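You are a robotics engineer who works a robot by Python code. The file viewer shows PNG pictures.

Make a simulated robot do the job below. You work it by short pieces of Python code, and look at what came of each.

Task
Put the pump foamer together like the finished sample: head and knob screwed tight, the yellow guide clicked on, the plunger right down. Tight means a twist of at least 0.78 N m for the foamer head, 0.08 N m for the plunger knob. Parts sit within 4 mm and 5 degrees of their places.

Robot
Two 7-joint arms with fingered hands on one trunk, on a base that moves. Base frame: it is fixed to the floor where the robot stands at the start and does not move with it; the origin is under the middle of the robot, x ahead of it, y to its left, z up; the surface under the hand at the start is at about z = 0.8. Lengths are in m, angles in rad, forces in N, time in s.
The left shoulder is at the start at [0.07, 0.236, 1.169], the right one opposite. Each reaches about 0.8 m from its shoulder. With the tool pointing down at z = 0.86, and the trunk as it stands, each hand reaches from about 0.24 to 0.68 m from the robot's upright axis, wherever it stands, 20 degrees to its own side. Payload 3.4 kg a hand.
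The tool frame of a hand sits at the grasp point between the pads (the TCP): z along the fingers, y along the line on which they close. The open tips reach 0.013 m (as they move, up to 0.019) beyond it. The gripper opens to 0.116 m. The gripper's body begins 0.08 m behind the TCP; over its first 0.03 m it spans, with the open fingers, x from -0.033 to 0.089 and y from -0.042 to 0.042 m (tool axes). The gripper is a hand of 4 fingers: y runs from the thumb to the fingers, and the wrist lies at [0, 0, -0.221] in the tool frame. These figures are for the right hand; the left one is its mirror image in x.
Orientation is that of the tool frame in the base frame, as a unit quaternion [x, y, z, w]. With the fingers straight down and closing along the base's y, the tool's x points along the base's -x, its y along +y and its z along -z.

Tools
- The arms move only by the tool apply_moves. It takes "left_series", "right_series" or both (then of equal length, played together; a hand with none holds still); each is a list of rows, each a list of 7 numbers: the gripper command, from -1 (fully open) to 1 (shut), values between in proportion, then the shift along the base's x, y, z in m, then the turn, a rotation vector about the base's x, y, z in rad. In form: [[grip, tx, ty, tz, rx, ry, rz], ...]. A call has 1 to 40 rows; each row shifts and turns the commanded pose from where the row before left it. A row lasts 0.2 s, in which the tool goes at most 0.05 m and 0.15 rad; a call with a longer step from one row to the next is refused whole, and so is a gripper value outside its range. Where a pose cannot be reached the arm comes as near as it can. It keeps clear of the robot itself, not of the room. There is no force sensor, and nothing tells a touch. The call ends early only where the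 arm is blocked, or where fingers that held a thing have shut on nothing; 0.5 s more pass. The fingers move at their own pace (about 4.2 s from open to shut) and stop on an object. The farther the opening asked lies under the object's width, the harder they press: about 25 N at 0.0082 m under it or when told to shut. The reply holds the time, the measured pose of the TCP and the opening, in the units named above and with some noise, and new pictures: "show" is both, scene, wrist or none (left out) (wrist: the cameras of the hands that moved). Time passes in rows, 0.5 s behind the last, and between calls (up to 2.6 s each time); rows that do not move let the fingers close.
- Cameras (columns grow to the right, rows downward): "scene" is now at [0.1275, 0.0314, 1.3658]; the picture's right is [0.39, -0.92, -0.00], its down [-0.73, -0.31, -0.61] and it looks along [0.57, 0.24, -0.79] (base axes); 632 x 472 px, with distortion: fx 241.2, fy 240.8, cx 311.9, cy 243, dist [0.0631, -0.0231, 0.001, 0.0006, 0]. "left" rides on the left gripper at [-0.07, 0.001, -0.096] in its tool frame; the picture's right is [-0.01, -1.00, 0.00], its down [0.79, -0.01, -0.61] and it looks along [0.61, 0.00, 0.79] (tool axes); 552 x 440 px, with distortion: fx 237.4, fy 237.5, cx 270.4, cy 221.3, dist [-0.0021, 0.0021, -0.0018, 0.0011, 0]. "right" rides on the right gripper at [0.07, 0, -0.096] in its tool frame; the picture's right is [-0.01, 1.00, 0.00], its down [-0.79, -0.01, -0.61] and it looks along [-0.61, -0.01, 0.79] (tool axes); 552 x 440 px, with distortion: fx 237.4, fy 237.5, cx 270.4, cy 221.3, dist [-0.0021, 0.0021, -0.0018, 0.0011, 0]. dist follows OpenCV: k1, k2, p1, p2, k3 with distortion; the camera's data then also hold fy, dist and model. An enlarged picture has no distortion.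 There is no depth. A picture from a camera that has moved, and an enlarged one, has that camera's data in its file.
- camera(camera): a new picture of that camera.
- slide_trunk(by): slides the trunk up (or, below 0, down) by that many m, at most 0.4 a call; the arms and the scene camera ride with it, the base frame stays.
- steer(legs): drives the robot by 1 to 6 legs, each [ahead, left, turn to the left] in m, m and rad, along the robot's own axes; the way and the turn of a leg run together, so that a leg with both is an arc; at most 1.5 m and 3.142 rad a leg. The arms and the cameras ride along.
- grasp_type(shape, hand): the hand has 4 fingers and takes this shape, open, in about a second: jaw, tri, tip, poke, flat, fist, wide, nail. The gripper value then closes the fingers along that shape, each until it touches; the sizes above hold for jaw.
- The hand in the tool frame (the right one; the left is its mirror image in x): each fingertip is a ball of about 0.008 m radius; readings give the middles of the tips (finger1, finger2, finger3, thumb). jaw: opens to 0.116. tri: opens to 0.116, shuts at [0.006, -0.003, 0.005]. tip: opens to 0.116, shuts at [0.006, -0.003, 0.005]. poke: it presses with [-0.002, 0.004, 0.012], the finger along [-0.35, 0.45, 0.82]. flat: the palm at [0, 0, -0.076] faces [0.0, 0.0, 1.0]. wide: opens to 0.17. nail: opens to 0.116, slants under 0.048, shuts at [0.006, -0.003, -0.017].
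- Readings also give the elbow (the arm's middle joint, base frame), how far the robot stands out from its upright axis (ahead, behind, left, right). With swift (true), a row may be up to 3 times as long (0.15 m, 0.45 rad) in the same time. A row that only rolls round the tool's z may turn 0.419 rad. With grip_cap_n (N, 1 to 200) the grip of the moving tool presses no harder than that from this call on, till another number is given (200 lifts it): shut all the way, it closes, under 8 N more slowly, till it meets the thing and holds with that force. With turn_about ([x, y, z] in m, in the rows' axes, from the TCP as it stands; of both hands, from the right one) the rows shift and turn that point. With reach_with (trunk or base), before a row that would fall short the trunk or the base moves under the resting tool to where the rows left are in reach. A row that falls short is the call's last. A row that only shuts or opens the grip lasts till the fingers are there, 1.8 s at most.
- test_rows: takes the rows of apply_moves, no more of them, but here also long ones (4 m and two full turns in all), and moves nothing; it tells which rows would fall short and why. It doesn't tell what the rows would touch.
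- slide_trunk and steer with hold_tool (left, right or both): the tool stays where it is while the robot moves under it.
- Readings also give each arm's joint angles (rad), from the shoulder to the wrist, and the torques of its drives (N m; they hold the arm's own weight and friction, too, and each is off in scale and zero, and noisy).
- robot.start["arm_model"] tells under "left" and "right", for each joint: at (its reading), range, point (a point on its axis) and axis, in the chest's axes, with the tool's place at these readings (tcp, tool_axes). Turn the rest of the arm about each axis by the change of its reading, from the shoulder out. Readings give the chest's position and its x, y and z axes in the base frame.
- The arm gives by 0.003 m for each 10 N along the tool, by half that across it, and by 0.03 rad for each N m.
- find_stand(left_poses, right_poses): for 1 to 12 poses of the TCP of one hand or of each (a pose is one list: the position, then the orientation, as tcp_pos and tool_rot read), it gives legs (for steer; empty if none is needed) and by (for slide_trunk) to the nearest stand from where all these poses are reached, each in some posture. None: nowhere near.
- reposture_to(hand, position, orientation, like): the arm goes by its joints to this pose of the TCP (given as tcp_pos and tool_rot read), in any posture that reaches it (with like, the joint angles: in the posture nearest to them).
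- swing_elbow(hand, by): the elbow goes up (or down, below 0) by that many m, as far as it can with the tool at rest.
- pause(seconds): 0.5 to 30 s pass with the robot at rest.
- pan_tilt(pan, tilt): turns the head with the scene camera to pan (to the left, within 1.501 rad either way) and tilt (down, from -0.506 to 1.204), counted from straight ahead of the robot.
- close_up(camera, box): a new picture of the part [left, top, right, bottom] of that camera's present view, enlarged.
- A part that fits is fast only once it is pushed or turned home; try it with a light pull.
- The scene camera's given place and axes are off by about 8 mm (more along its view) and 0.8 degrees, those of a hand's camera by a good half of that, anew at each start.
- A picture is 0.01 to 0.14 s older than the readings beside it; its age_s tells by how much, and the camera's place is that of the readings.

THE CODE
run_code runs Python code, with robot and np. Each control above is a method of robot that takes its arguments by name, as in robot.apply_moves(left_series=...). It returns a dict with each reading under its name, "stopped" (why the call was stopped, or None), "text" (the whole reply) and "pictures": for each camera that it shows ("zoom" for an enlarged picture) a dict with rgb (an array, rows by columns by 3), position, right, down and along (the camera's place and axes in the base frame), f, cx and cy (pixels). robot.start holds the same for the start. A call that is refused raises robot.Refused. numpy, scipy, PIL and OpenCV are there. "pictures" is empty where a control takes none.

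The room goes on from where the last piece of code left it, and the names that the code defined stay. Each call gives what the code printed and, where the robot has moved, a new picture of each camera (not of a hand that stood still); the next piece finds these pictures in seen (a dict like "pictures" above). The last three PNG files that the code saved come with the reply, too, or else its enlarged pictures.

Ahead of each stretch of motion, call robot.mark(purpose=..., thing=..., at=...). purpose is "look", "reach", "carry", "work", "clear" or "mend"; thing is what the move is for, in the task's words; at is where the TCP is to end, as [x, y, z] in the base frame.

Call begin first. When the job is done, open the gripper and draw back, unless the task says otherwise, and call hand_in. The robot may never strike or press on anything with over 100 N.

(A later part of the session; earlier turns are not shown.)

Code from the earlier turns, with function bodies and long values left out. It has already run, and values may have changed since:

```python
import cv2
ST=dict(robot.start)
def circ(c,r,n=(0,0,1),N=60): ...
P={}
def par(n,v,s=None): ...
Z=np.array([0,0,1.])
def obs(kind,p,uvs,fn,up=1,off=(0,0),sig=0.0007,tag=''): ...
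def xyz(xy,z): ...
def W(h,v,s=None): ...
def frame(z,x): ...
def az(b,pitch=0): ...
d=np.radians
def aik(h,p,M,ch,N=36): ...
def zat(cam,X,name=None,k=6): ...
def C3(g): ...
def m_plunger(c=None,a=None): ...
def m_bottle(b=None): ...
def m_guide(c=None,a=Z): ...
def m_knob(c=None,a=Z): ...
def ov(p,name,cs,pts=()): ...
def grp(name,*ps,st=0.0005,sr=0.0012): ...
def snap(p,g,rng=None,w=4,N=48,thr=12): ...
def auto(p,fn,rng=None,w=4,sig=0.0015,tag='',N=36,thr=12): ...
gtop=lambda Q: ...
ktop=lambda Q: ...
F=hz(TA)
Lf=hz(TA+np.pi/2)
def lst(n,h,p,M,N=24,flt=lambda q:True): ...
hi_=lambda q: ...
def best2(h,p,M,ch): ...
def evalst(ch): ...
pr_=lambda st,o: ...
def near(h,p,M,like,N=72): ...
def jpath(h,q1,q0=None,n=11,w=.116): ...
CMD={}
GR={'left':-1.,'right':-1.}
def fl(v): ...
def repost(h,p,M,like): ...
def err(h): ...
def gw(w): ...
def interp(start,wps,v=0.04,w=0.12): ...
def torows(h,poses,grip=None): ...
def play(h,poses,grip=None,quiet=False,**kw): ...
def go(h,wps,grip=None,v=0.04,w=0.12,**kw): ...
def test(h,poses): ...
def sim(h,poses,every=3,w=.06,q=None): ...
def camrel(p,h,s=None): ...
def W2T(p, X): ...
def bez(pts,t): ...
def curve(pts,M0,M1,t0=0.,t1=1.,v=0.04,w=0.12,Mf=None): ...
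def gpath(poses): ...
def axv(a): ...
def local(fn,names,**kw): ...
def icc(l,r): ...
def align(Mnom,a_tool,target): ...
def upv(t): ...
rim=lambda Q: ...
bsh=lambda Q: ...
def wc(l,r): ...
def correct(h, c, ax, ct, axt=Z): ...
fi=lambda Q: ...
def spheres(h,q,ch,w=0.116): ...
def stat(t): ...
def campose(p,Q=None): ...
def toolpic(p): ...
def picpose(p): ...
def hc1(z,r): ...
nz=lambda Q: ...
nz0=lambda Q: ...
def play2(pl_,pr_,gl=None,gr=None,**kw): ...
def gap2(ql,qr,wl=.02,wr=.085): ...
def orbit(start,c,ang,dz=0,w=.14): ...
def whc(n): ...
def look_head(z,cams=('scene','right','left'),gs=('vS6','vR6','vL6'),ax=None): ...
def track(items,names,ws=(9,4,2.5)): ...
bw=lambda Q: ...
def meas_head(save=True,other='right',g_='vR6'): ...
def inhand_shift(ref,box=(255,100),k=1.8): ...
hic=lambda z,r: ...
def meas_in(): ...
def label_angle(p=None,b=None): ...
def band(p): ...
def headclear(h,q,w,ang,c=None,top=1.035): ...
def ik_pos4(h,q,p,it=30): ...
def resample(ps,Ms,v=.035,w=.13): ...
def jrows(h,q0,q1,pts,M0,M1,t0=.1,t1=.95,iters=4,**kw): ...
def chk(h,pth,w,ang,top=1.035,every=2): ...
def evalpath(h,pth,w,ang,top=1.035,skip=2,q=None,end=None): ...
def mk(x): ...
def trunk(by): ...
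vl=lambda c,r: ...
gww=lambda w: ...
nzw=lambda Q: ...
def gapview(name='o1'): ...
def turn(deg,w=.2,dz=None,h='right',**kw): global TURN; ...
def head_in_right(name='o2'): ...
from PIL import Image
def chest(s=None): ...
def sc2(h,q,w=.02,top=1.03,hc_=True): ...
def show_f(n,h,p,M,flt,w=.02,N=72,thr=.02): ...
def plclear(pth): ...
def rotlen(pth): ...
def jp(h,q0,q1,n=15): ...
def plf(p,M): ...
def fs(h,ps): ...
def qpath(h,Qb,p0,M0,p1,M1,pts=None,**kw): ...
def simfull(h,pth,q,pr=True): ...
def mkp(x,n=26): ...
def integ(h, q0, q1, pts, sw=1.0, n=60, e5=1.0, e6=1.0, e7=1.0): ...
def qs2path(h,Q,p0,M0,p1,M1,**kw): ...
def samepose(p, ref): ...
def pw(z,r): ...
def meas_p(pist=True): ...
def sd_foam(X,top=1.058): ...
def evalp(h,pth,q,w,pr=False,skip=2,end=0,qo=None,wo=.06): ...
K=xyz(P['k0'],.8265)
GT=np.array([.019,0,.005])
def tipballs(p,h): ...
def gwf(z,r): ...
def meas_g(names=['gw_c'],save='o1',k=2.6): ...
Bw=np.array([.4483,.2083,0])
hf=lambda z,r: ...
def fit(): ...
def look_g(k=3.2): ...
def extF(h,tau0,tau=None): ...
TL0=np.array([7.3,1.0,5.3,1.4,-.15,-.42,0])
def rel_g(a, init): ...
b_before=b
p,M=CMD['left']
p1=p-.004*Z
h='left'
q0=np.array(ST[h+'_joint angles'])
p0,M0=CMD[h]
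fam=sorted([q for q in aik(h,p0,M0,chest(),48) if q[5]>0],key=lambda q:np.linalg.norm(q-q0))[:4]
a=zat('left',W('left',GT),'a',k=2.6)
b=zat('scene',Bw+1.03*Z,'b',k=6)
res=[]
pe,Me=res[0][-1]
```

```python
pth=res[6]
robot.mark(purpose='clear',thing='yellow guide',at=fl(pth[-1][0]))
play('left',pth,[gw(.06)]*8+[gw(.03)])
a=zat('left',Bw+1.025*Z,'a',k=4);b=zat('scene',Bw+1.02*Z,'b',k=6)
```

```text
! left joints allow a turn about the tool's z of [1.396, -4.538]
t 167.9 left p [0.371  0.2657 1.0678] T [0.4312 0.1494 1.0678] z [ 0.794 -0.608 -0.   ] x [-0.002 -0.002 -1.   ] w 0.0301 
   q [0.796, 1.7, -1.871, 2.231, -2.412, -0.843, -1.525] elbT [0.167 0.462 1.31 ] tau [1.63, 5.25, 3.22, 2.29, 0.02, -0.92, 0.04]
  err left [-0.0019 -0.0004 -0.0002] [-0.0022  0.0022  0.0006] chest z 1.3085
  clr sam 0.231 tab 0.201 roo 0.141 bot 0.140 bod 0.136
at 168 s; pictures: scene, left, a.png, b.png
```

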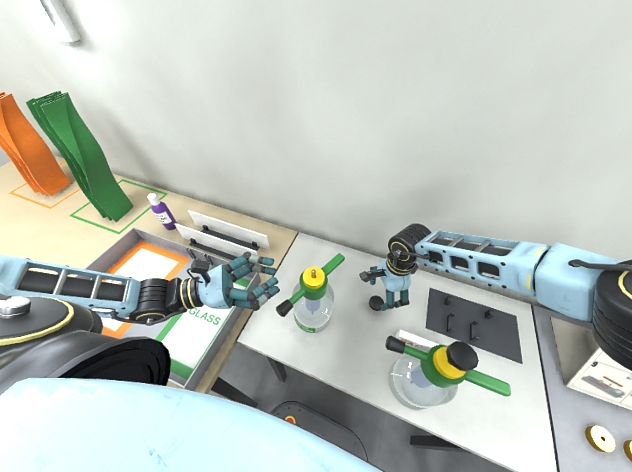

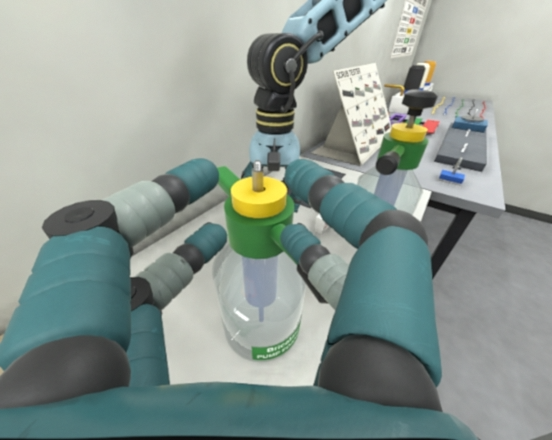

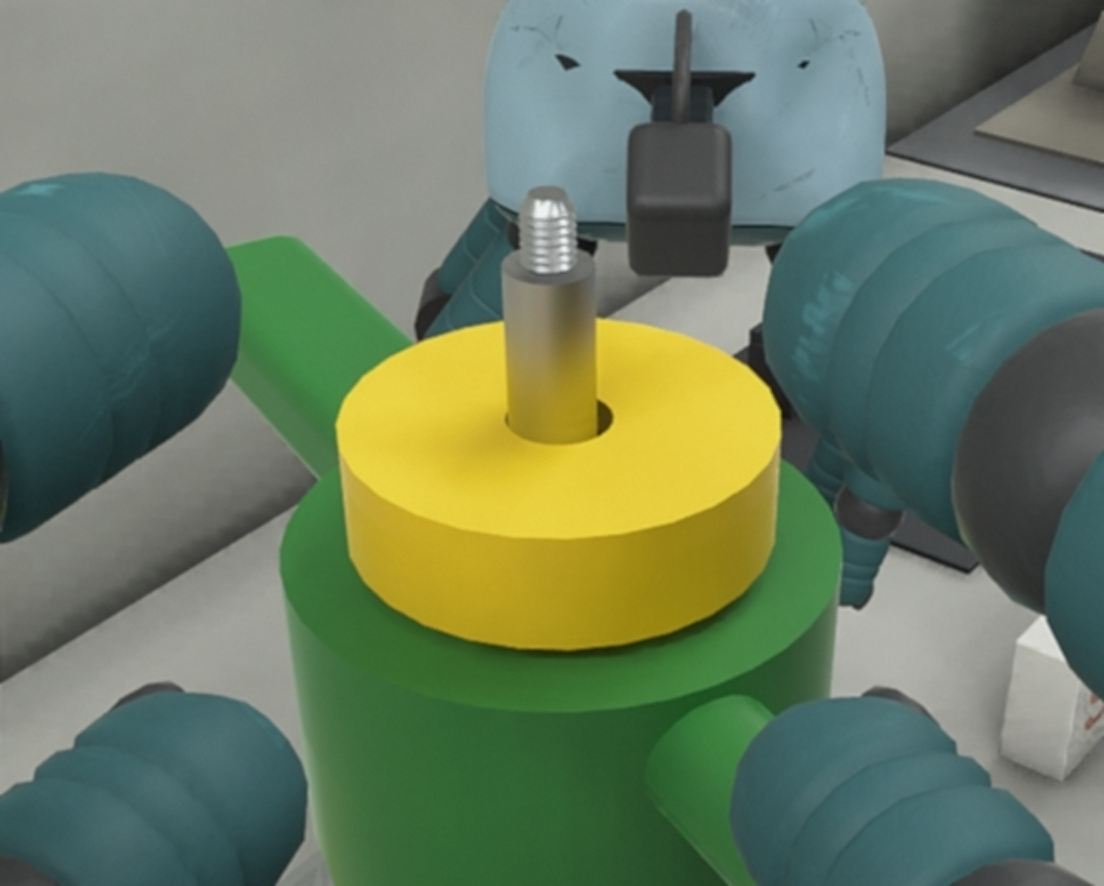

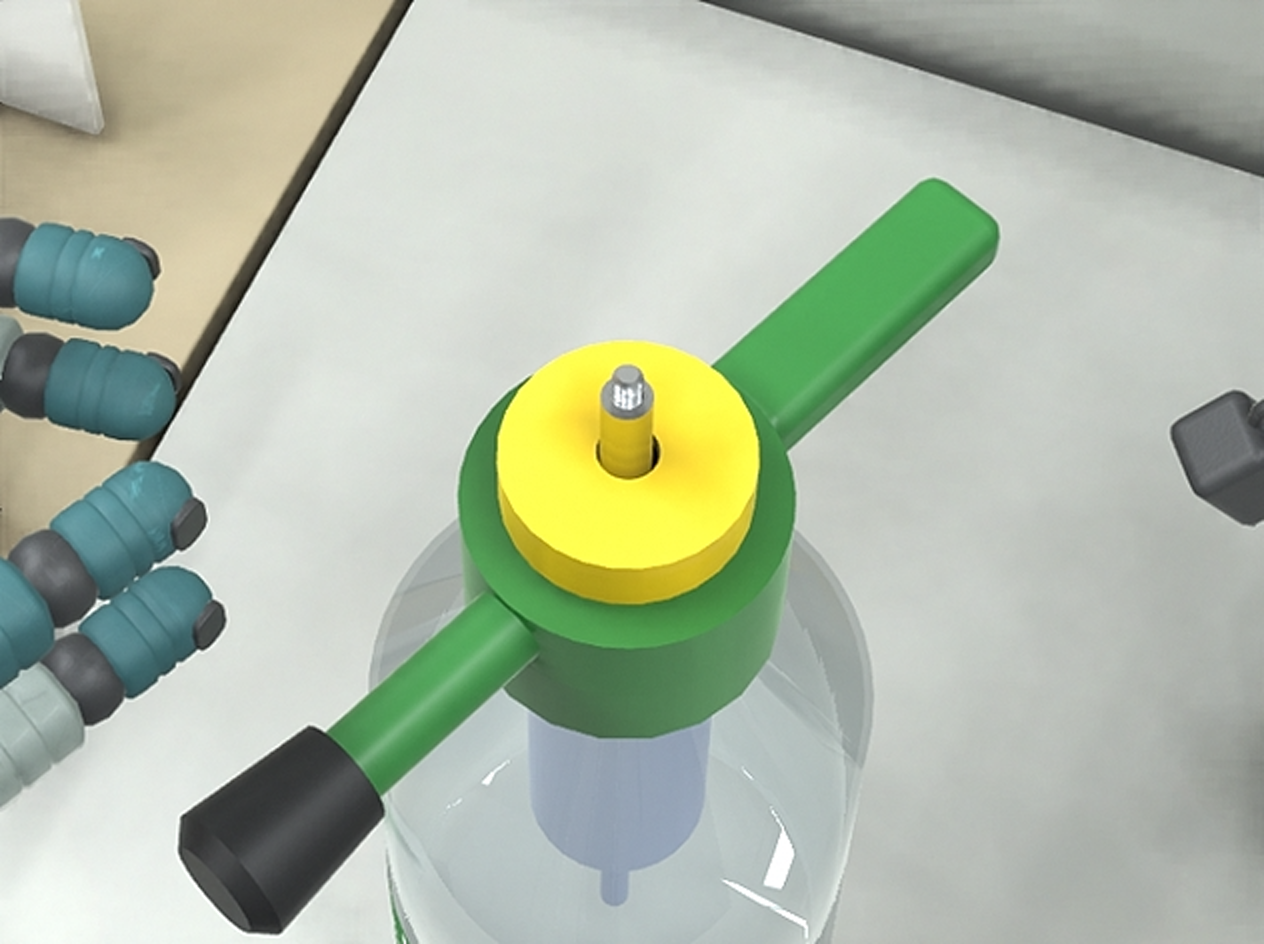

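```python
sa=zat('left',xyz(P['s0'],1.035),'sa',k=6);samepose(sa,a);sb=zat('scene',xyz(P['s0'],1.03),None,k=6)
grp('vL10',a,sa,st=.001,sr=.002)
def cf(n,z,r): return lambda Q:(Q[n+'c']+(Q[n+z] if z else 0)*Z,Z,r)
for n,c in(('F',Bw+1.0133*Z),('S',xyz(P['s0'],1.0135))):
    par(n+'c',c,.01);par(n+'gt',.0165,.01);par(n+'gb',.0025,.01);par(n+'hb',-.04,.01);par(n+'sh',.036,.01)
par('rod',Bw[:2],.01)
def fit():
    obs('circ',a,[(336,425),(780,420),(560,538),(450,523),(670,523),(380,486),(740,482),(440,334),(680,334),(380,364),(740,362)],cf('F','gt',.02495),2,sig=.0007)
    obs('circ',a,[(565,650),(470,640),(660,638),(390,605),(740,596),(352,563)],cf('F','gb',.02495),2,sig=.0007)
    obs('circ',a,[(280,555),(842,550),(560,712),(450,700),(360,664),(300,505),(325,474),(800,474),(828,508)],cf('F',None,.0329),2,sig=.0007)
    obs('circ',b,[(497,455),(759,455),(628,341),(628,567),(535,374),(721,374),(535,533),(721,533)],cf('F','gt',.02495),2,sig=.0005)
    obs('circ',b,[(626,603),(560,587),(690,590),(520,553),(733,553)],cf('F','gb',.02495),2,sig=.0005)
    obs('circ',b,[(458,495),(795,495),(627,648),(540,626),(715,626),(490,410),(770,418)],cf('F',None,.0329),2,sig=.0005)
    obs('pt',a,[(547,193)],lambda Q:xyz(Q['rod'],Q['Fc'][2]+Q['Fsh']+.008),2,sig=.0007);obs('pt',b,[(629,375)],lambda Q:xyz(Q['rod'],Q['Fc'][2]+Q['Fsh']+.008),2,sig=.0005)
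    obs('circ',a,[(502,264),(595,264),(549,284)],lambda Q:(xyz(Q['rod'],Q['Fc'][2]+Q['Fsh']),Z,.005),2,sig=.0007)
ob=local(fit,['Fc','Fgt','Fgb','Fsh','rod','vL10_t','vL10_r'])
ov(sa,'o1',[circ(*[cf('S',z,r)(P)[i] for i in(0,2,1)],40) for z,r in(('gt',.025),('gb',.025),(None,.033))]+m_knob(xyz(P['s0'],1.049)))
```

```text
Fc [0.4474 0.2091 1.0133] +- [0.0003 0.0003 0.0008]
Fgt 0.0165 +- [0.0001]
Fgb 0.002 +- [0.0001]
Fsh 0.035 +- [0.0002]
rod [0.448  0.2097] +- [0.0004 0.0003]
vL10_t [0.0003 0.0006 0.    ] +- [0.0004 0.0004 0.0008]
vL10_r [-0.0003 -0.0003  0.0006] +- [0.0017 0.0017 0.0019]
rms 1.0272977631100322 bad: [(0, '', 1.9)]
at 168 s; pictures: sa.png, o1.png
```

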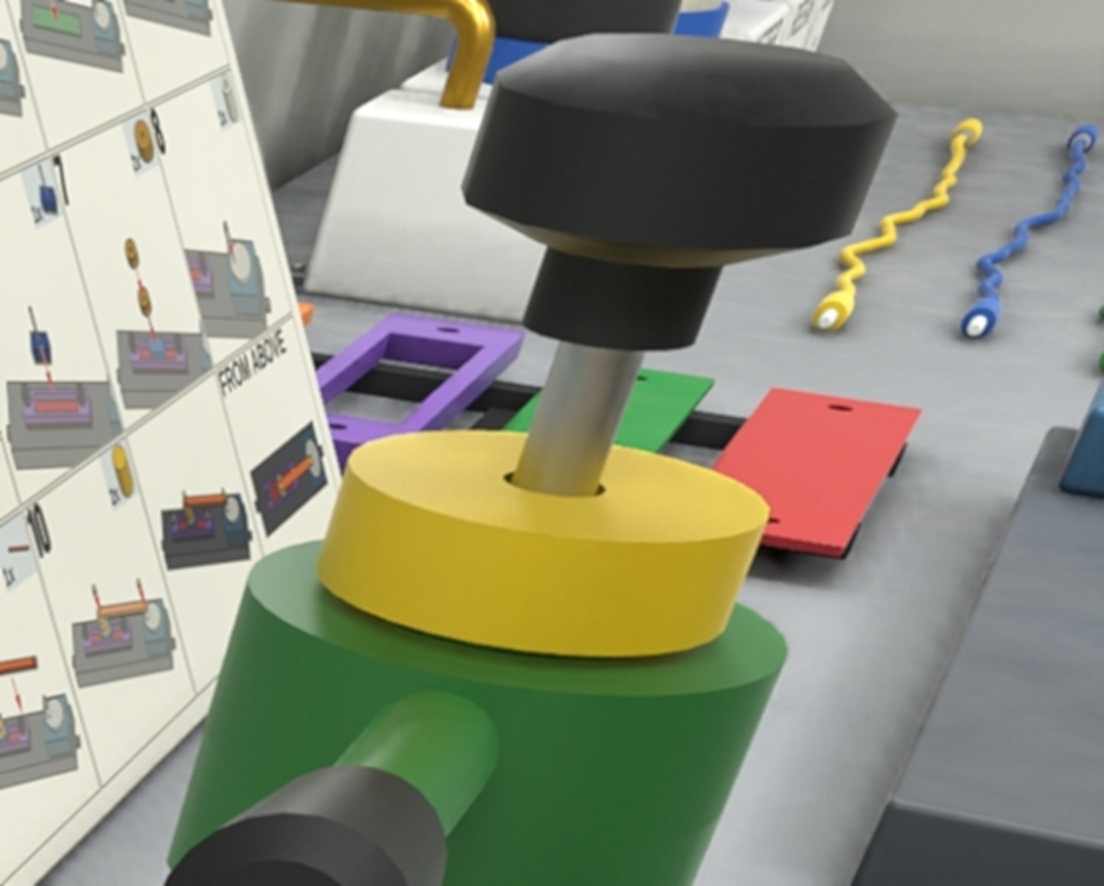

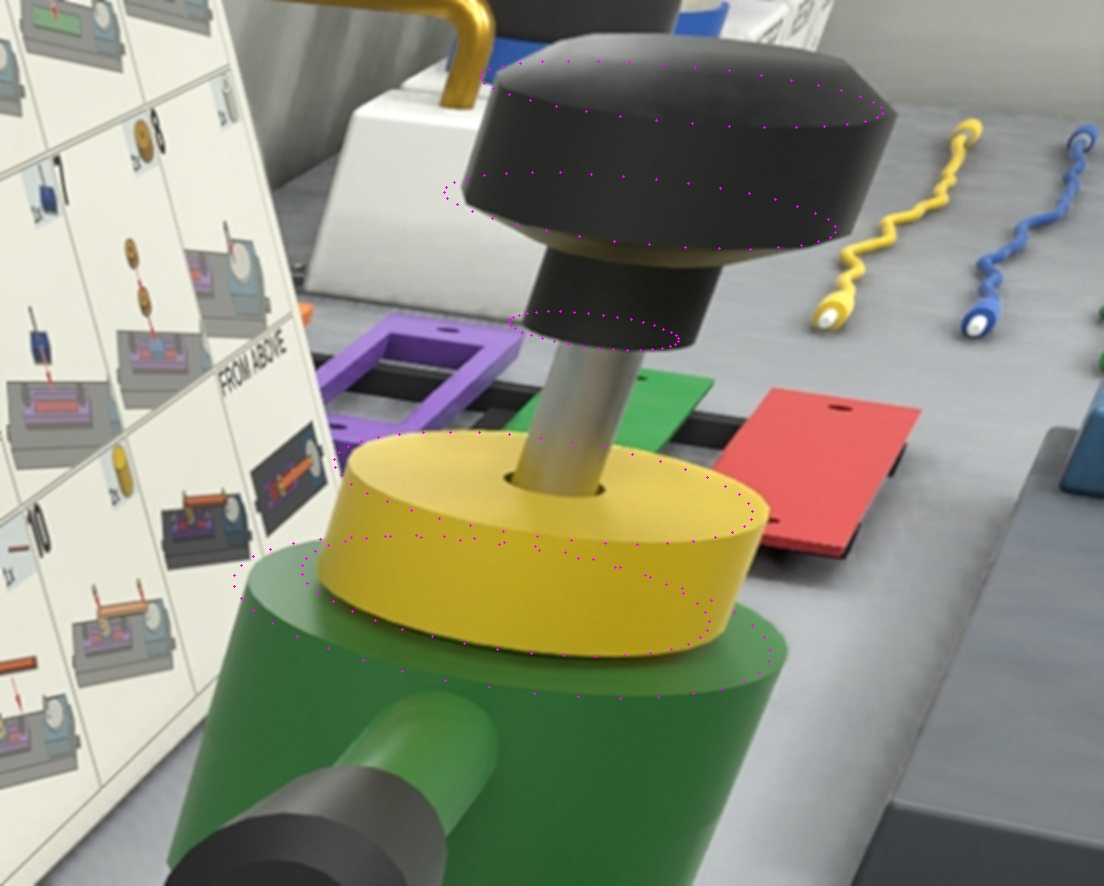

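```python
Bw=xyz(P['Fc'],0);ROD=xyz(P['rod'],0);P['g_h']=.0142
KT=np.array([.019,0,.005])
def knob_outline(a):
    g=cv2.cvtColor(a['rgb'],cv2.COLOR_RGB2GRAY);return g
a=zat('right',K,None,k=3);P['k_R']=.0217
e=track([(a,lambda Q:(xyz(Q['k0'],Q['zt']+Q['k_top']+.0005),Z,Q['k_R']),[(-195,15)],.002),(a,lambda Q:(xyz(Q['k0'],Q['zt']+.0145),Z,Q['k_R']),[(45,135)],.002)],['k0'],(7,5,4));print(e,P['k0'])
pp,A=picpose(a);Kp=xyz(P['k0'],.8222);dl=Kp-(pp+A@KT);dl2=Kp-W('right',KT);print(dl,dl2)
p,M=CMD['right'];pth=[(p+dl*[.5,.5,.2],M),(p+dl*[1,1,.55],M),(p+dl*[1,1,.85],M),(p+dl,M)]
m,q=evalp('right',pth,np.array(ST['right_joint angles']),.06,True)
if m>.025:
    robot.mark(purpose='reach',thing='plunger knob',at=fl(p+dl))
    play('right',pth,gw(.056))
    a=zat('right',Kp,'a',k=2.4);b=zat('scene',Kp+.01*Z,'b',k=6);pp,A=picpose(a)
    par('kw_c',xyz(P['k0'],.8012),.02);par('kw_t',[0,0],.2);par('k_lo',.014)
    def kwf(z,r): return lambda Q:(Q['kw_c']+(Q[z] if z else 0)*upv(Q['kw_t']),upv(Q['kw_t']),Q[r])
    e=track([(a,kwf('k_top','k_R'),[(-195,15)],.002),(a,kwf('k_lo','k_R'),[(30,150)],.002)],['kw_c'],(9,6,5));print(e,P['kw_c'],'pinch-knob',pp+A@KT-P['kw_c'])
    ov(a,'o1',m_knob(P['kw_c'])+tipballs(a,'right'))
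```

```text
0.71 [0.5906 0.0776]
[ 0.0079 -0.006  -0.0624] [ 0.0084 -0.0056 -0.0616]
0  [ 0.596 -0.104  0.879] [ 1.47  0.14 -2.16  1.18 -1.42  0.98 -2.74] elb [ 0.44 -0.3   1.27] sam 0.078 roo 0.129 bod 0.158 foam 0.038 arm 0.198
1  [ 0.599 -0.108  0.857] [ 1.42  0.11 -2.17  1.11 -1.42  0.95 -2.78] elb [ 0.43 -0.3   1.25] sam 0.064 roo 0.126 bod 0.153 foam 0.048 arm 0.209
2  [ 0.599 -0.108  0.838] [ 1.37  0.09 -2.17  1.04 -1.43  0.93 -2.81] elb [ 0.43 -0.29  1.24] sam 0.050 roo 0.126 bod 0.148 foam 0.057 arm 0.216
3  [ 0.599 -0.108  0.829] [ 1.34  0.07 -2.18  1.   -1.43  0.93 -2.82] elb [ 0.43 -0.29  1.23] sam 0.043 roo 0.126 bod 0.144 foam 0.058 arm 0.220
! right joints allow a turn about the tool's z of [5.934, -0.175]
t 169.2 right p [0.604  0.0641 0.8277] T [ 0.5973 -0.1101  0.8277] z [-0.001 -0.002 -1.   ] x [-0.779  0.626 -0.001] w 0.0555 
   q [1.337, 0.082, -2.173, 1.009, -1.438, 0.925, -2.813] elbT [ 0.429 -0.294  1.228] tau [13.7, -0.37, 3.3, 0.0, -0.15, -0.09, 0.0]
  err right [-0.0008 -0.0027 -0.0014] [-0.0019  0.0007 -0.0051] chest z 1.3085
  clr sam 0.042 tab 0.086 roo 0.129 bot 0.058 bod 0.145
0.6 [0.5908 0.0781 0.7984] pinch-knob [-0.001  -0.0014  0.0222]
at 169 s; pictures: scene, right, left, a.png, b.png, o1.png
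```

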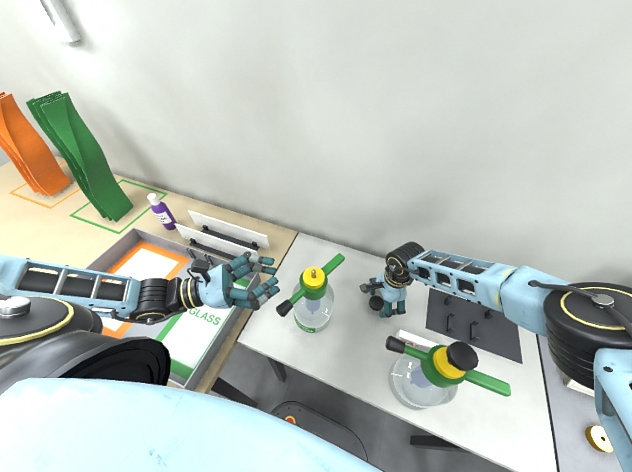

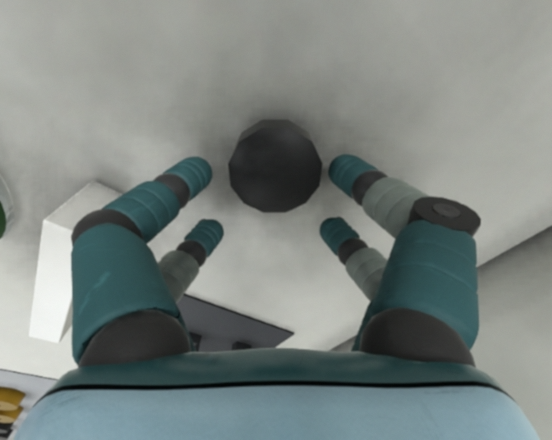

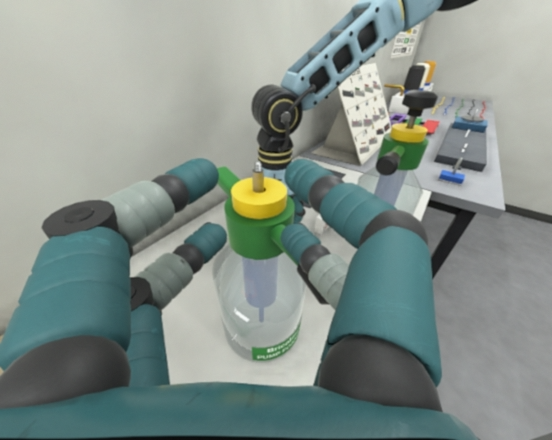

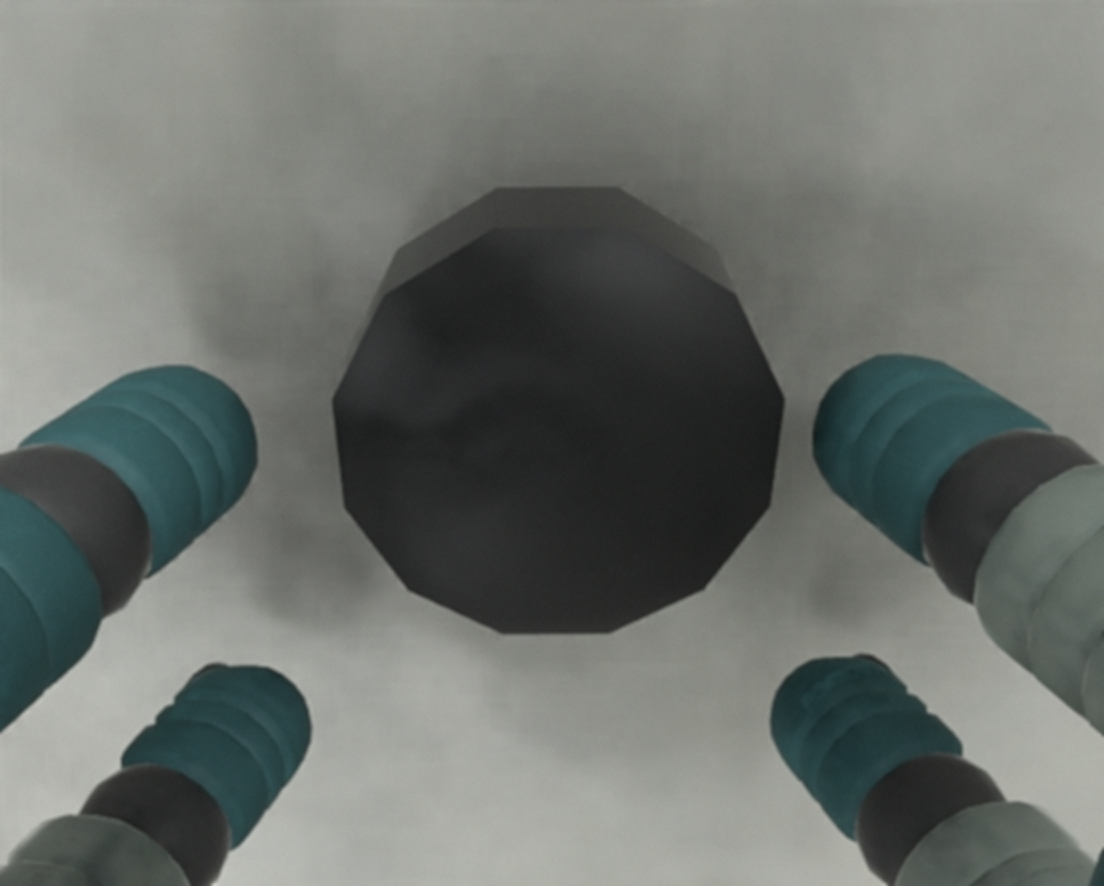

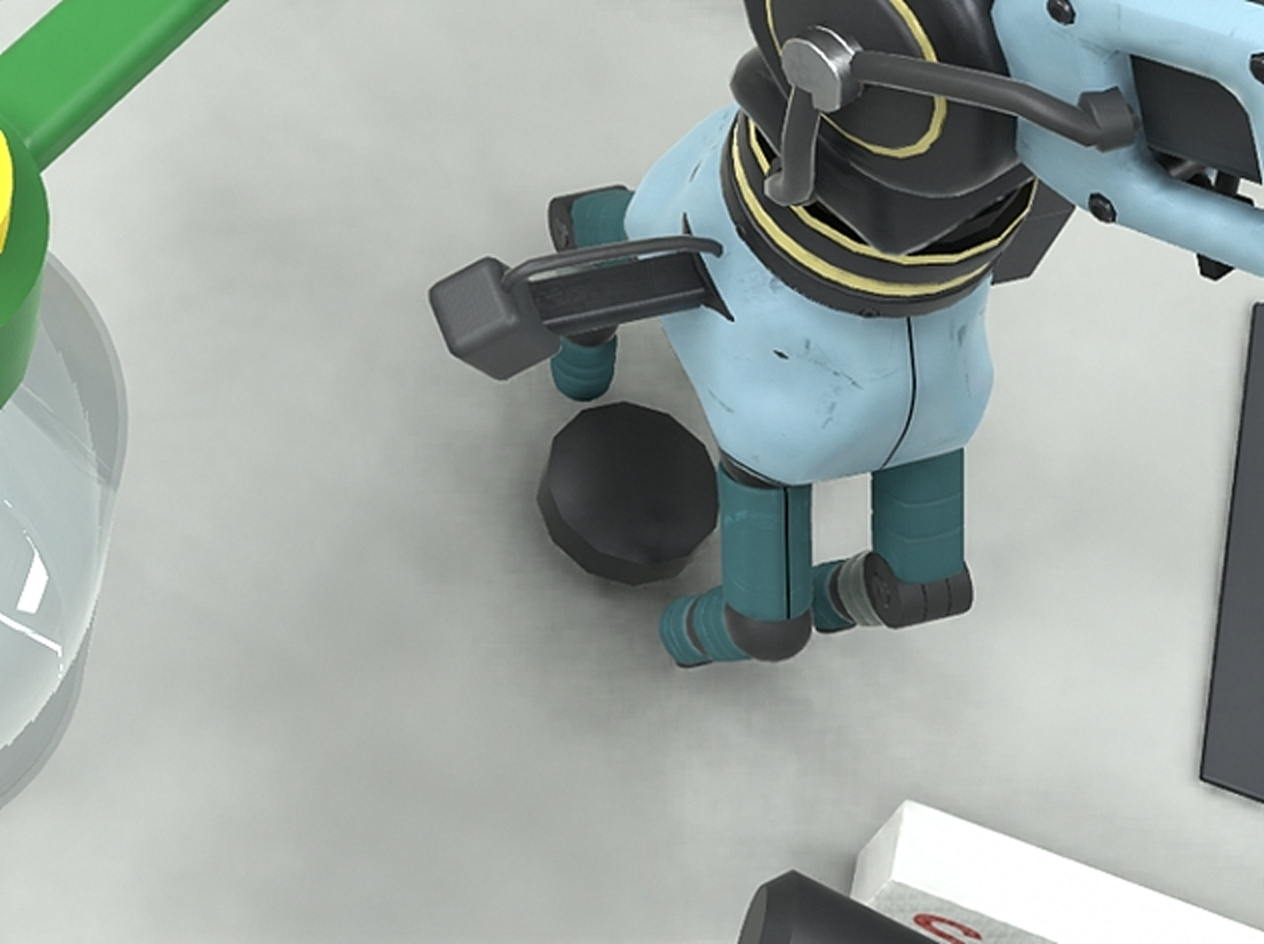

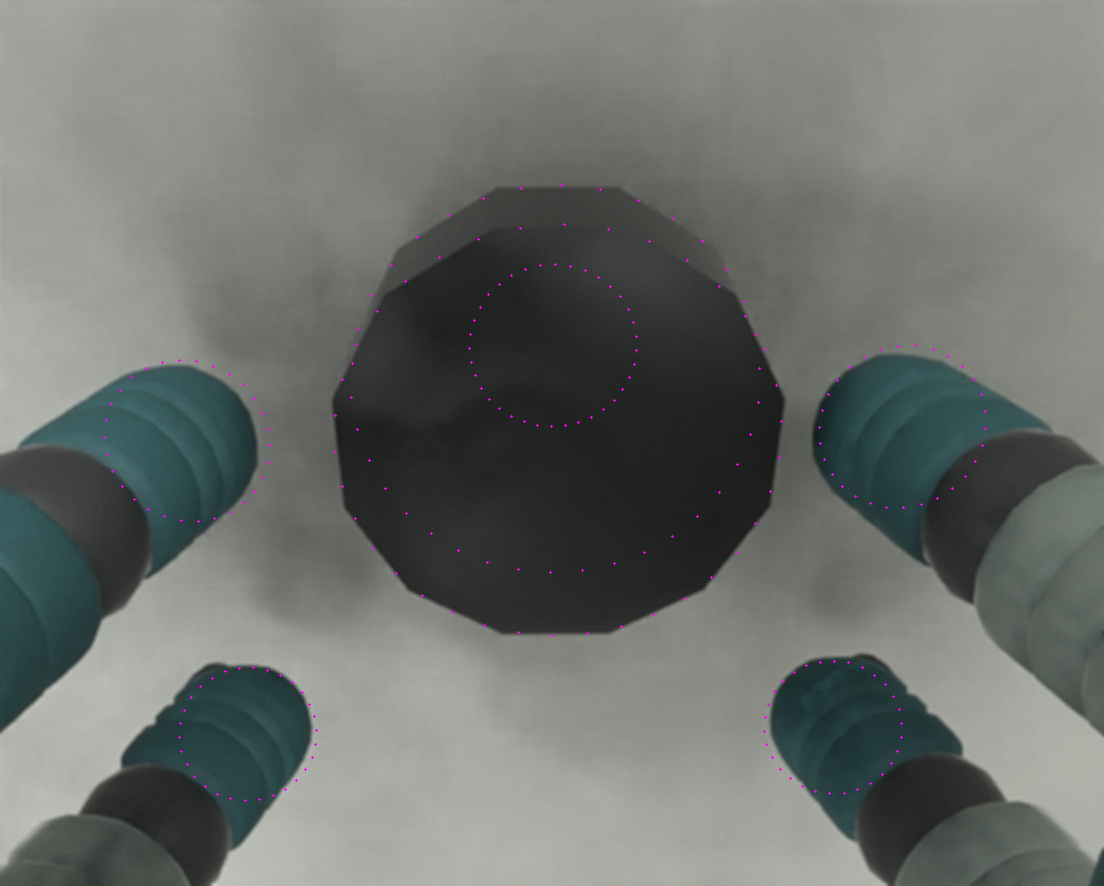

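```python
p,M=CMD['right'];p=p+[.0013,.0017,0]
play('right',[(p,M),(p,M),(p,M)],[gw(.056),gw(.05),gw(.035)],grip_cap_n=6)
print(ST['right_fingertips'])
a=zat('right',Kp,'a',k=2.4);b=zat('scene',Kp+.01*Z,'b',k=6);pp,A=picpose(a);P['kw_c']=pp+A@KT-.0215*Z
e=track([(a,kwf('k_top','k_R'),[(-160,-20)],.002),(a,kwf('k_lo','k_R'),[(30,150)],.002)],['kw_c'],(9,6,5));print(e,P['kw_c'],'pinch-knob',pp+A@KT-P['kw_c'])
ov(a,'o1',m_knob(P['kw_c']));ak0=a
```

```text
! right joints allow a turn about the tool's z of [5.934, -0.175]
t 171.1 right p [0.6061 0.0659 0.8261] T [ 0.5999 -0.109   0.8261] z [ 0.  0. -1.] x [-0.779  0.626  0.   ] w 0.0356 
   q [1.33, 0.072, -2.169, 0.99, -1.435, 0.929, -2.822] elbT [ 0.429 -0.288  1.23 ] tau [14.24, -0.46, 3.69, -0.41, -0.04, -0.01, -0.08]
  err right [ 0.     -0.0026 -0.003 ] [ 0.      0.     -0.0051] chest z 1.3085
  clr sam 0.041 tab 0.085 roo 0.131 bot 0.056 bod 0.144
[[0.0182, 0.0281, 0.0053], [-0.0182, 0.0165, 0.0019], [-0.0186, -0.0169, 0.002], [0.0191, -0.0264, 0.0039]]
0.63 [0.591  0.0791 0.7995] pinch-knob [-0.0001  0.0003  0.0214]
at 171 s; pictures: scene, right, left, a.png, b.png, o1.png
```

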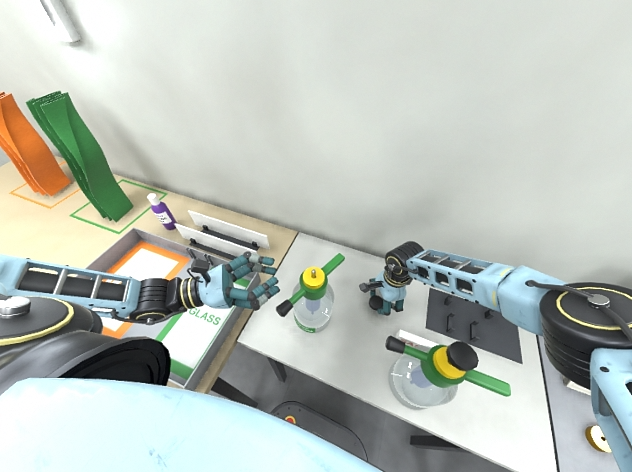

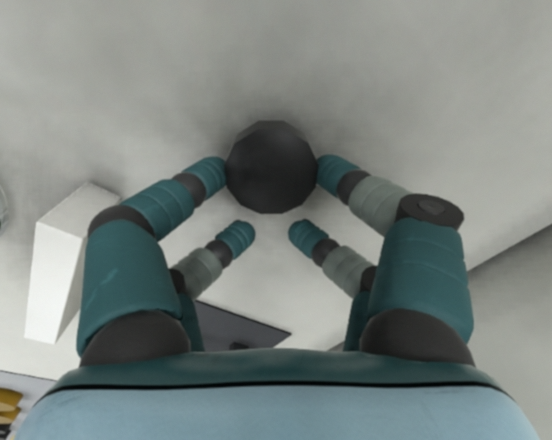

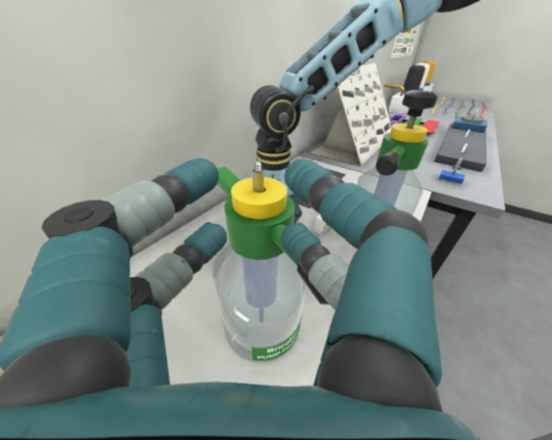

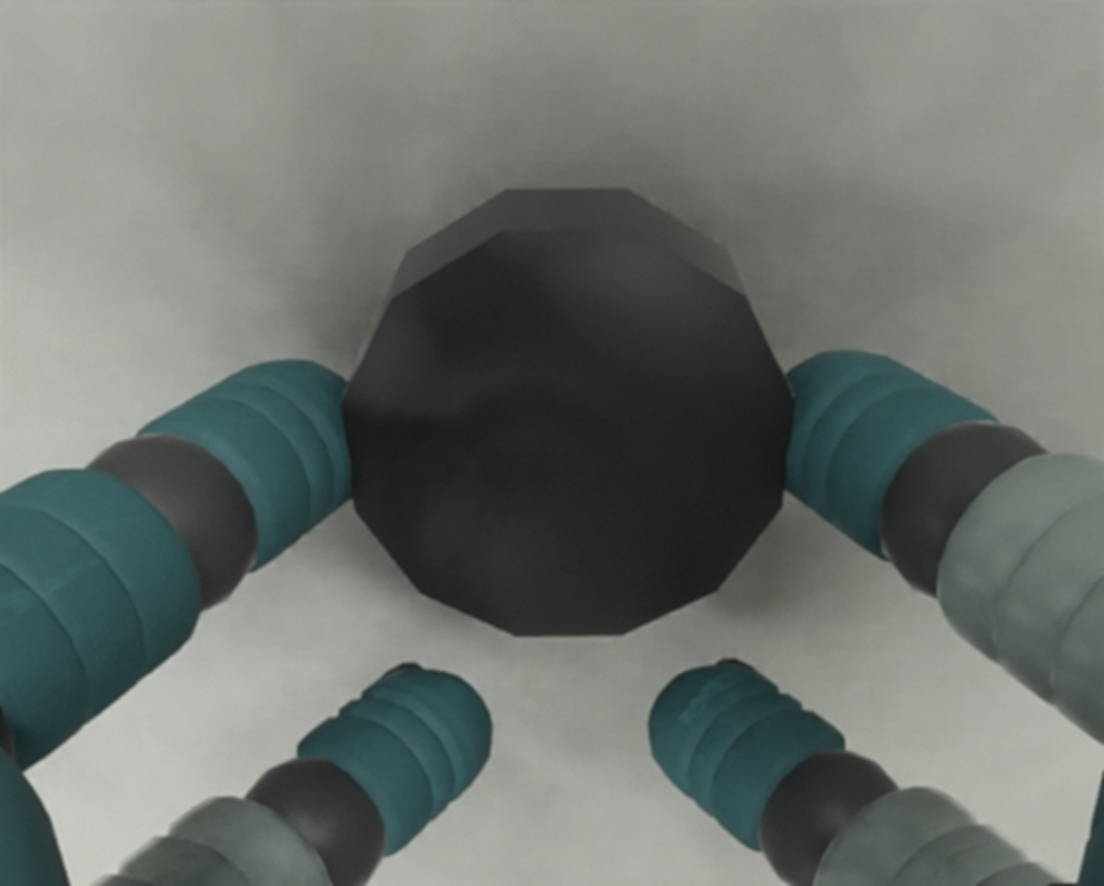

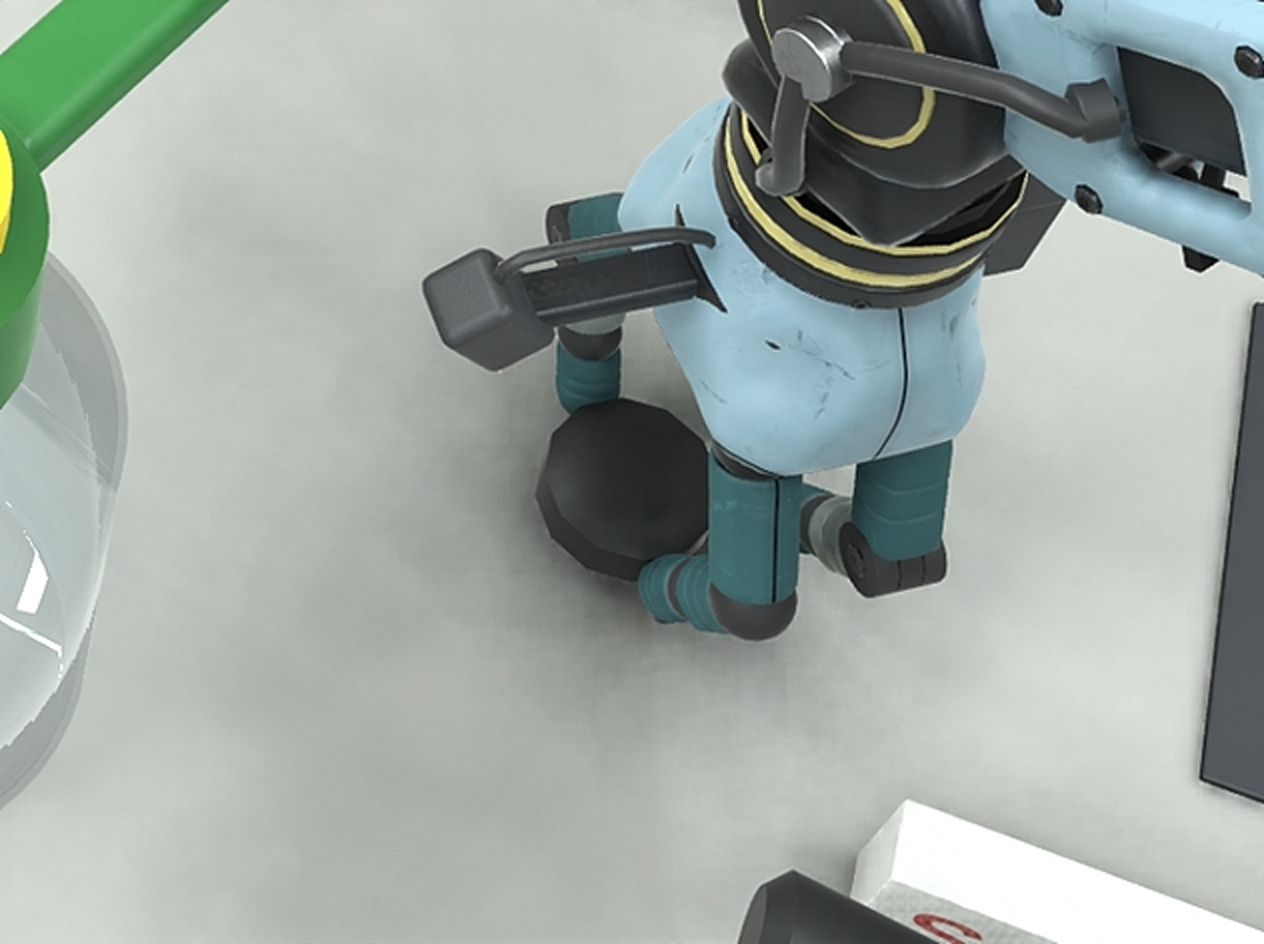

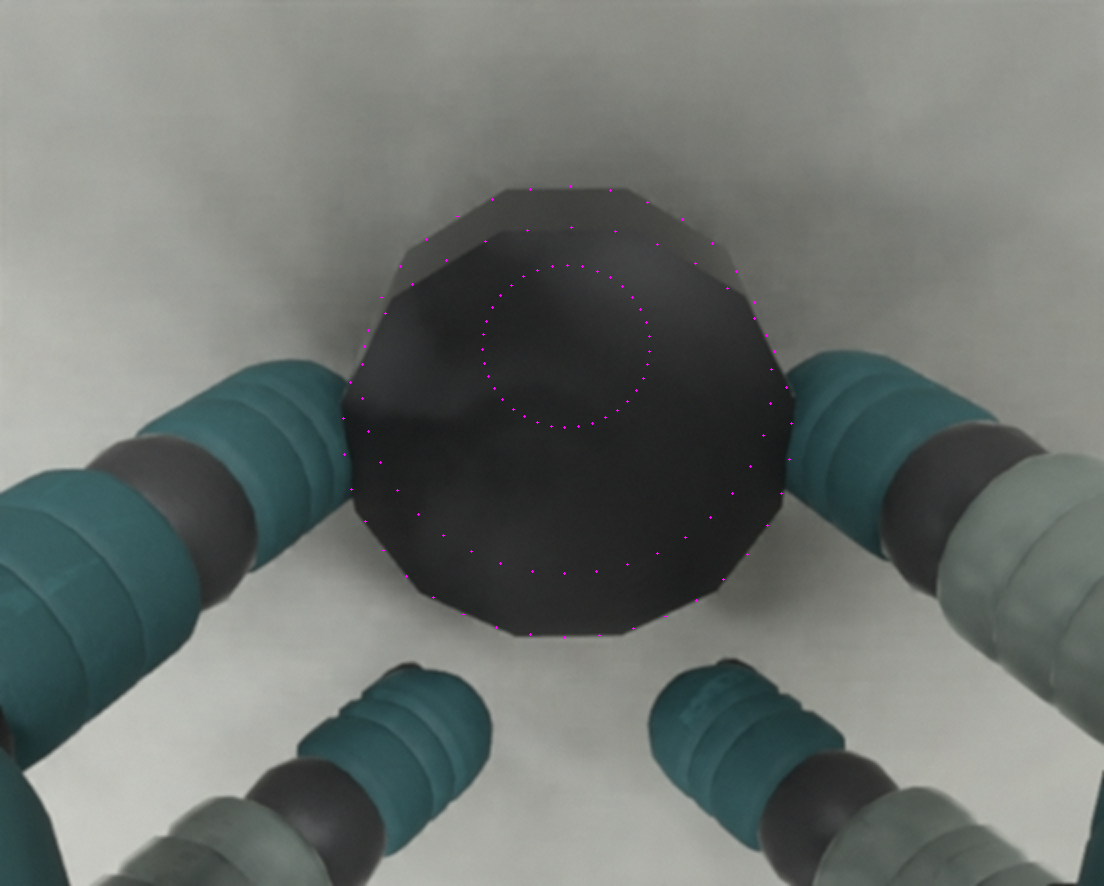

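```python
KC=W2T(a,P['kw_c']);KA=picpose(a)[1].T@Z;print(KC,KA)
p,M=CMD['right'];Me=frame(-Z,az(d(160)));pe=ROD+1.069*Z-Me@KC+np.array([.0003,.0005,.001])
pth=[(p+.004*Z,M),(p+.014*Z,M)]+curve([p+.014*Z,p+.18*Z+.01*F-.01*Lf,p+.34*Z+.0*F,pe+.04*Z+.02*F-.04*Lf,pe],M,Me,0.05,.9,v=.03)
m,q=evalp('right',pth,np.array(ST['right_joint angles']),.04,True,end=2,wo=.03)
print([round(float(sd_foam(np.array([x+M_@KC+.015*Z]))[0])-.022,3) for x,M_ in pth]);test('right',pth)
if m>.022 and q[6]>-2.93:
    robot.mark(purpose='carry',thing='plunger knob',at=fl(pe-.015*Z))
    play('right',pth)
    a=zat('right',W('right',KT),None,k=2.4);l=zat('left',ROD+1.065*Z,None,k=5);b=zat('scene',ROD+1.07*Z,None,k=6);pp,A=picpose(a);P['kw_c']=pp+A@KC;print(P['kw_c'],ST['right_fingertips'])
    for x,n in((a,'o1'),(l,'o2'),(b,'o3')): ov(x,n,m_knob(P['kw_c'],A@KA)+m_plunger(ROD+.8773*Z,Z)[2:])
```

```text
[ 0.0187 -0.0001  0.0264] [-0.0025 -0.0024 -1.    ]
0  [ 0.601 -0.107  0.833] [ 1.34  0.07 -2.16  1.   -1.43  0.94 -2.82] elb [ 0.43 -0.29  1.23] sam 0.045 roo 0.128 bod 0.145 foam 0.059 arm 0.217
1  [ 0.601 -0.107  0.843] [ 1.37  0.09 -2.16  1.04 -1.43  0.95 -2.81] elb [ 0.43 -0.29  1.24] sam 0.053 roo 0.128 bod 0.148 foam 0.053 arm 0.213
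2  [ 0.601 -0.107  0.858] [ 1.41  0.11 -2.16  1.09 -1.43  0.96 -2.79] elb [ 0.43 -0.3   1.25] sam 0.064 roo 0.127 bod 0.153 foam 0.047 arm 0.209
3  [ 0.603 -0.109  0.886] [ 1.48  0.15 -2.14  1.17 -1.42  1.   -2.77] elb [ 0.44 -0.31  1.27] sam 0.083 roo 0.126 bod 0.160 foam 0.041 arm 0.203
4  [ 0.603 -0.109  0.915] [ 1.55  0.18 -2.12  1.25 -1.4   1.03 -2.77] elb [ 0.44 -0.32  1.29] sam 0.098 roo 0.126 bod 0.165 foam 0.045 arm 0.199
5  [ 0.603 -0.108  0.943] [ 1.61  0.21 -2.1   1.31 -1.38  1.07 -2.78] elb [ 0.44 -0.32  1.3 ] sam 0.105 roo 0.126 bod 0.168 foam 0.056 arm 0.197
6  [ 0.602 -0.107  0.972] [ 1.66  0.23 -2.08  1.36 -1.36  1.12 -2.8 ] elb [ 0.44 -0.33  1.32] sam 0.109 roo 0.127 bod 0.170 foam 0.075 arm 0.195
7  [ 0.601 -0.103  0.999] [ 1.72  0.25 -2.05  1.39 -1.34  1.16 -2.82] elb [ 0.44 -0.33  1.33] sam 0.113 roo 0.130 bod 0.170 foam 0.082 arm 0.193
8  [ 0.598 -0.098  1.028] [ 1.77  0.25 -2.02  1.43 -1.31  1.21 -2.85] elb [ 0.43 -0.33  1.35] sam 0.122 roo 0.134 bod 0.169 foam 0.077 arm 0.191
9  [ 0.593 -0.089  1.055] [ 1.81  0.25 -1.99  1.45 -1.28  1.26 -2.89] elb [ 0.43 -0.33  1.36] sam 0.126 roo 0.140 bod 0.167 foam 0.076 arm 0.190
10  [ 0.586 -0.077  1.079] [ 1.85  0.24 -1.95  1.46 -1.26  1.3  -2.92] elb [ 0.43 -0.33  1.37] sam 0.131 roo 0.147 bod 0.163 foam 0.079 arm 0.188
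11  [ 0.577 -0.06   1.1  ] [ 1.88  0.21 -1.91  1.46 -1.23  1.34 -2.95] elb [ 0.43 -0.32  1.38] sam 0.139 roo 0.155 bod 0.158 foam 0.085 arm 0.184
12  [ 0.565 -0.039  1.115] [ 1.88  0.16 -1.86  1.46 -1.23  1.38 -2.97] elb [ 0.43 -0.31  1.39] sam 0.147 roo 0.165 bod 0.152 foam 0.090 arm 0.176
13  [ 0.551 -0.015  1.123] [ 1.82  0.12 -1.75  1.44 -1.3   1.45 -2.97] elb [ 0.43 -0.29  1.37] sam 0.154 roo 0.177 bod 0.151 foam 0.087 arm 0.152
14  [0.538 0.01  1.123] [ 1.77  0.05 -1.69  1.41 -1.36  1.5  -2.97] elb [ 0.44 -0.28  1.36] sam 0.160 roo 0.189 bod 0.147 foam 0.068 arm 0.124
15  [0.525 0.035 1.117] [ 1.73 -0.02 -1.65  1.38 -1.4   1.52 -2.97] elb [ 0.44 -0.26  1.35] sam 0.166 roo 0.202 bod 0.142 foam 0.050 arm 0.095
16  [0.512 0.058 1.105] [ 1.71 -0.09 -1.66  1.34 -1.41  1.5  -2.96] elb [ 0.43 -0.24  1.34] sam 0.172 roo 0.213 bod 0.136 foam 0.037 arm 0.068
17  [0.507 0.068 1.096] [ 1.7  -0.13 -1.68  1.32 -1.42  1.48 -2.95] elb [ 0.43 -0.23  1.34] sam 0.175 roo 0.219 bod 0.134 foam 0.031 arm 0.055
[0.115, 0.115, 0.116, 0.118, 0.119, 0.107, 0.093, 0.084, 0.078, 0.077, 0.078, 0.081, 0.084, 0.08, 0.058, 0.035, 0.014, 0.005]
every row is in reach
right fingertips at the last pose, as now bent (base frame): [[0.449, 0.237, 1.09], [0.486, 0.224, 1.093], [0.484, 0.19, 1.093], [0.446, 0.182, 1.091]]
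at 171 s; pictures: scene
```

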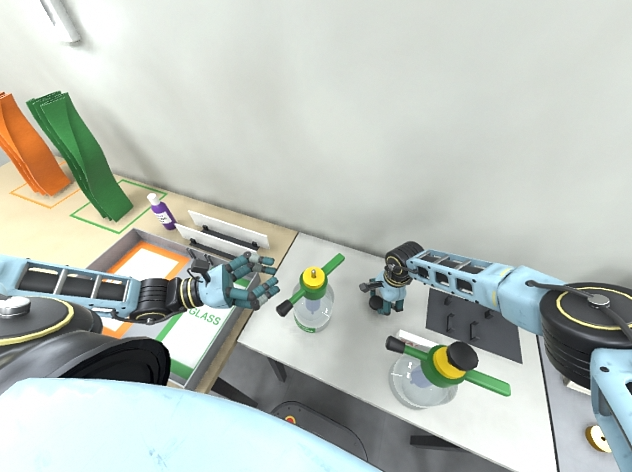

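```python
Me=frame(-Z,az(d(150)));pe=ROD+1.069*Z-Me@KC+np.array([.0003,.0005,.001])
pth=[(p+.004*Z,M),(p+.014*Z,M)]+curve([p+.014*Z,p+.18*Z+.01*F-.01*Lf,p+.33*Z,pe+.035*Z+.02*F-.04*Lf,pe],M,Me,0.1,1,v=.03)
m,q=evalp('right',pth,np.array(ST['right_joint angles']),.04,end=2,wo=.03);print(m,q)
if m>.022 and q[6]>-2.93:
    robot.mark(purpose='carry',thing='plunger knob',at=fl(pe-.015*Z))
    play('right',pth)
    a=zat('right',W('right',KT),None,k=2.4);l=zat('left',ROD+1.065*Z,None,k=5);b=zat('scene',ROD+1.07*Z,None,k=6);pp,A=picpose(a);P['kw_c']=pp+A@KC;print(P['kw_c'],ST['right_fingertips'])
    for x,n in((a,'o1'),(l,'o2'),(b,'o3')): ov(x,n,m_knob(P['kw_c'],A@KA)+m_plunger(ROD+.8773*Z,Z)[2:])
```

```text
0.040345704602945516 [ 1.8615 -0.1485 -1.846   1.339  -1.2087  1.3392 -2.802 ]
! right joints allow a turn about the tool's z of [3.491, -0.175]
t 175.3 right p [0.4657 0.2042 1.0931] T [0.5045 0.0635 1.0931] z [ 0.004 -0.002 -1.   ] x [-0.972  0.234 -0.004] w 0.0354 
   q [1.855, -0.143, -1.84, 1.358, -1.227, 1.342, -2.784] elbT [ 0.421 -0.224  1.378] tau [11.89, 2.38, 5.18, -1.6, -0.13, -0.1, -0.09]
  err right [-0.0008 -0.0017 -0.0033] [-0.0025 -0.0037 -0.001 ] chest z 1.3089
  clr sam 0.172 tab 0.353 roo 0.227 bot 0.160 bod 0.126
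[0.4465 0.2102 1.0684] [[0.0182, 0.0281, 0.0053], [-0.0196, 0.0181, 0.0028], [-0.019, -0.0184, 0.0034], [0.0194, -0.0275, 0.0056]]
at 175 s; pictures: scene, right, left, o1.png, o2.png, o3.png
```

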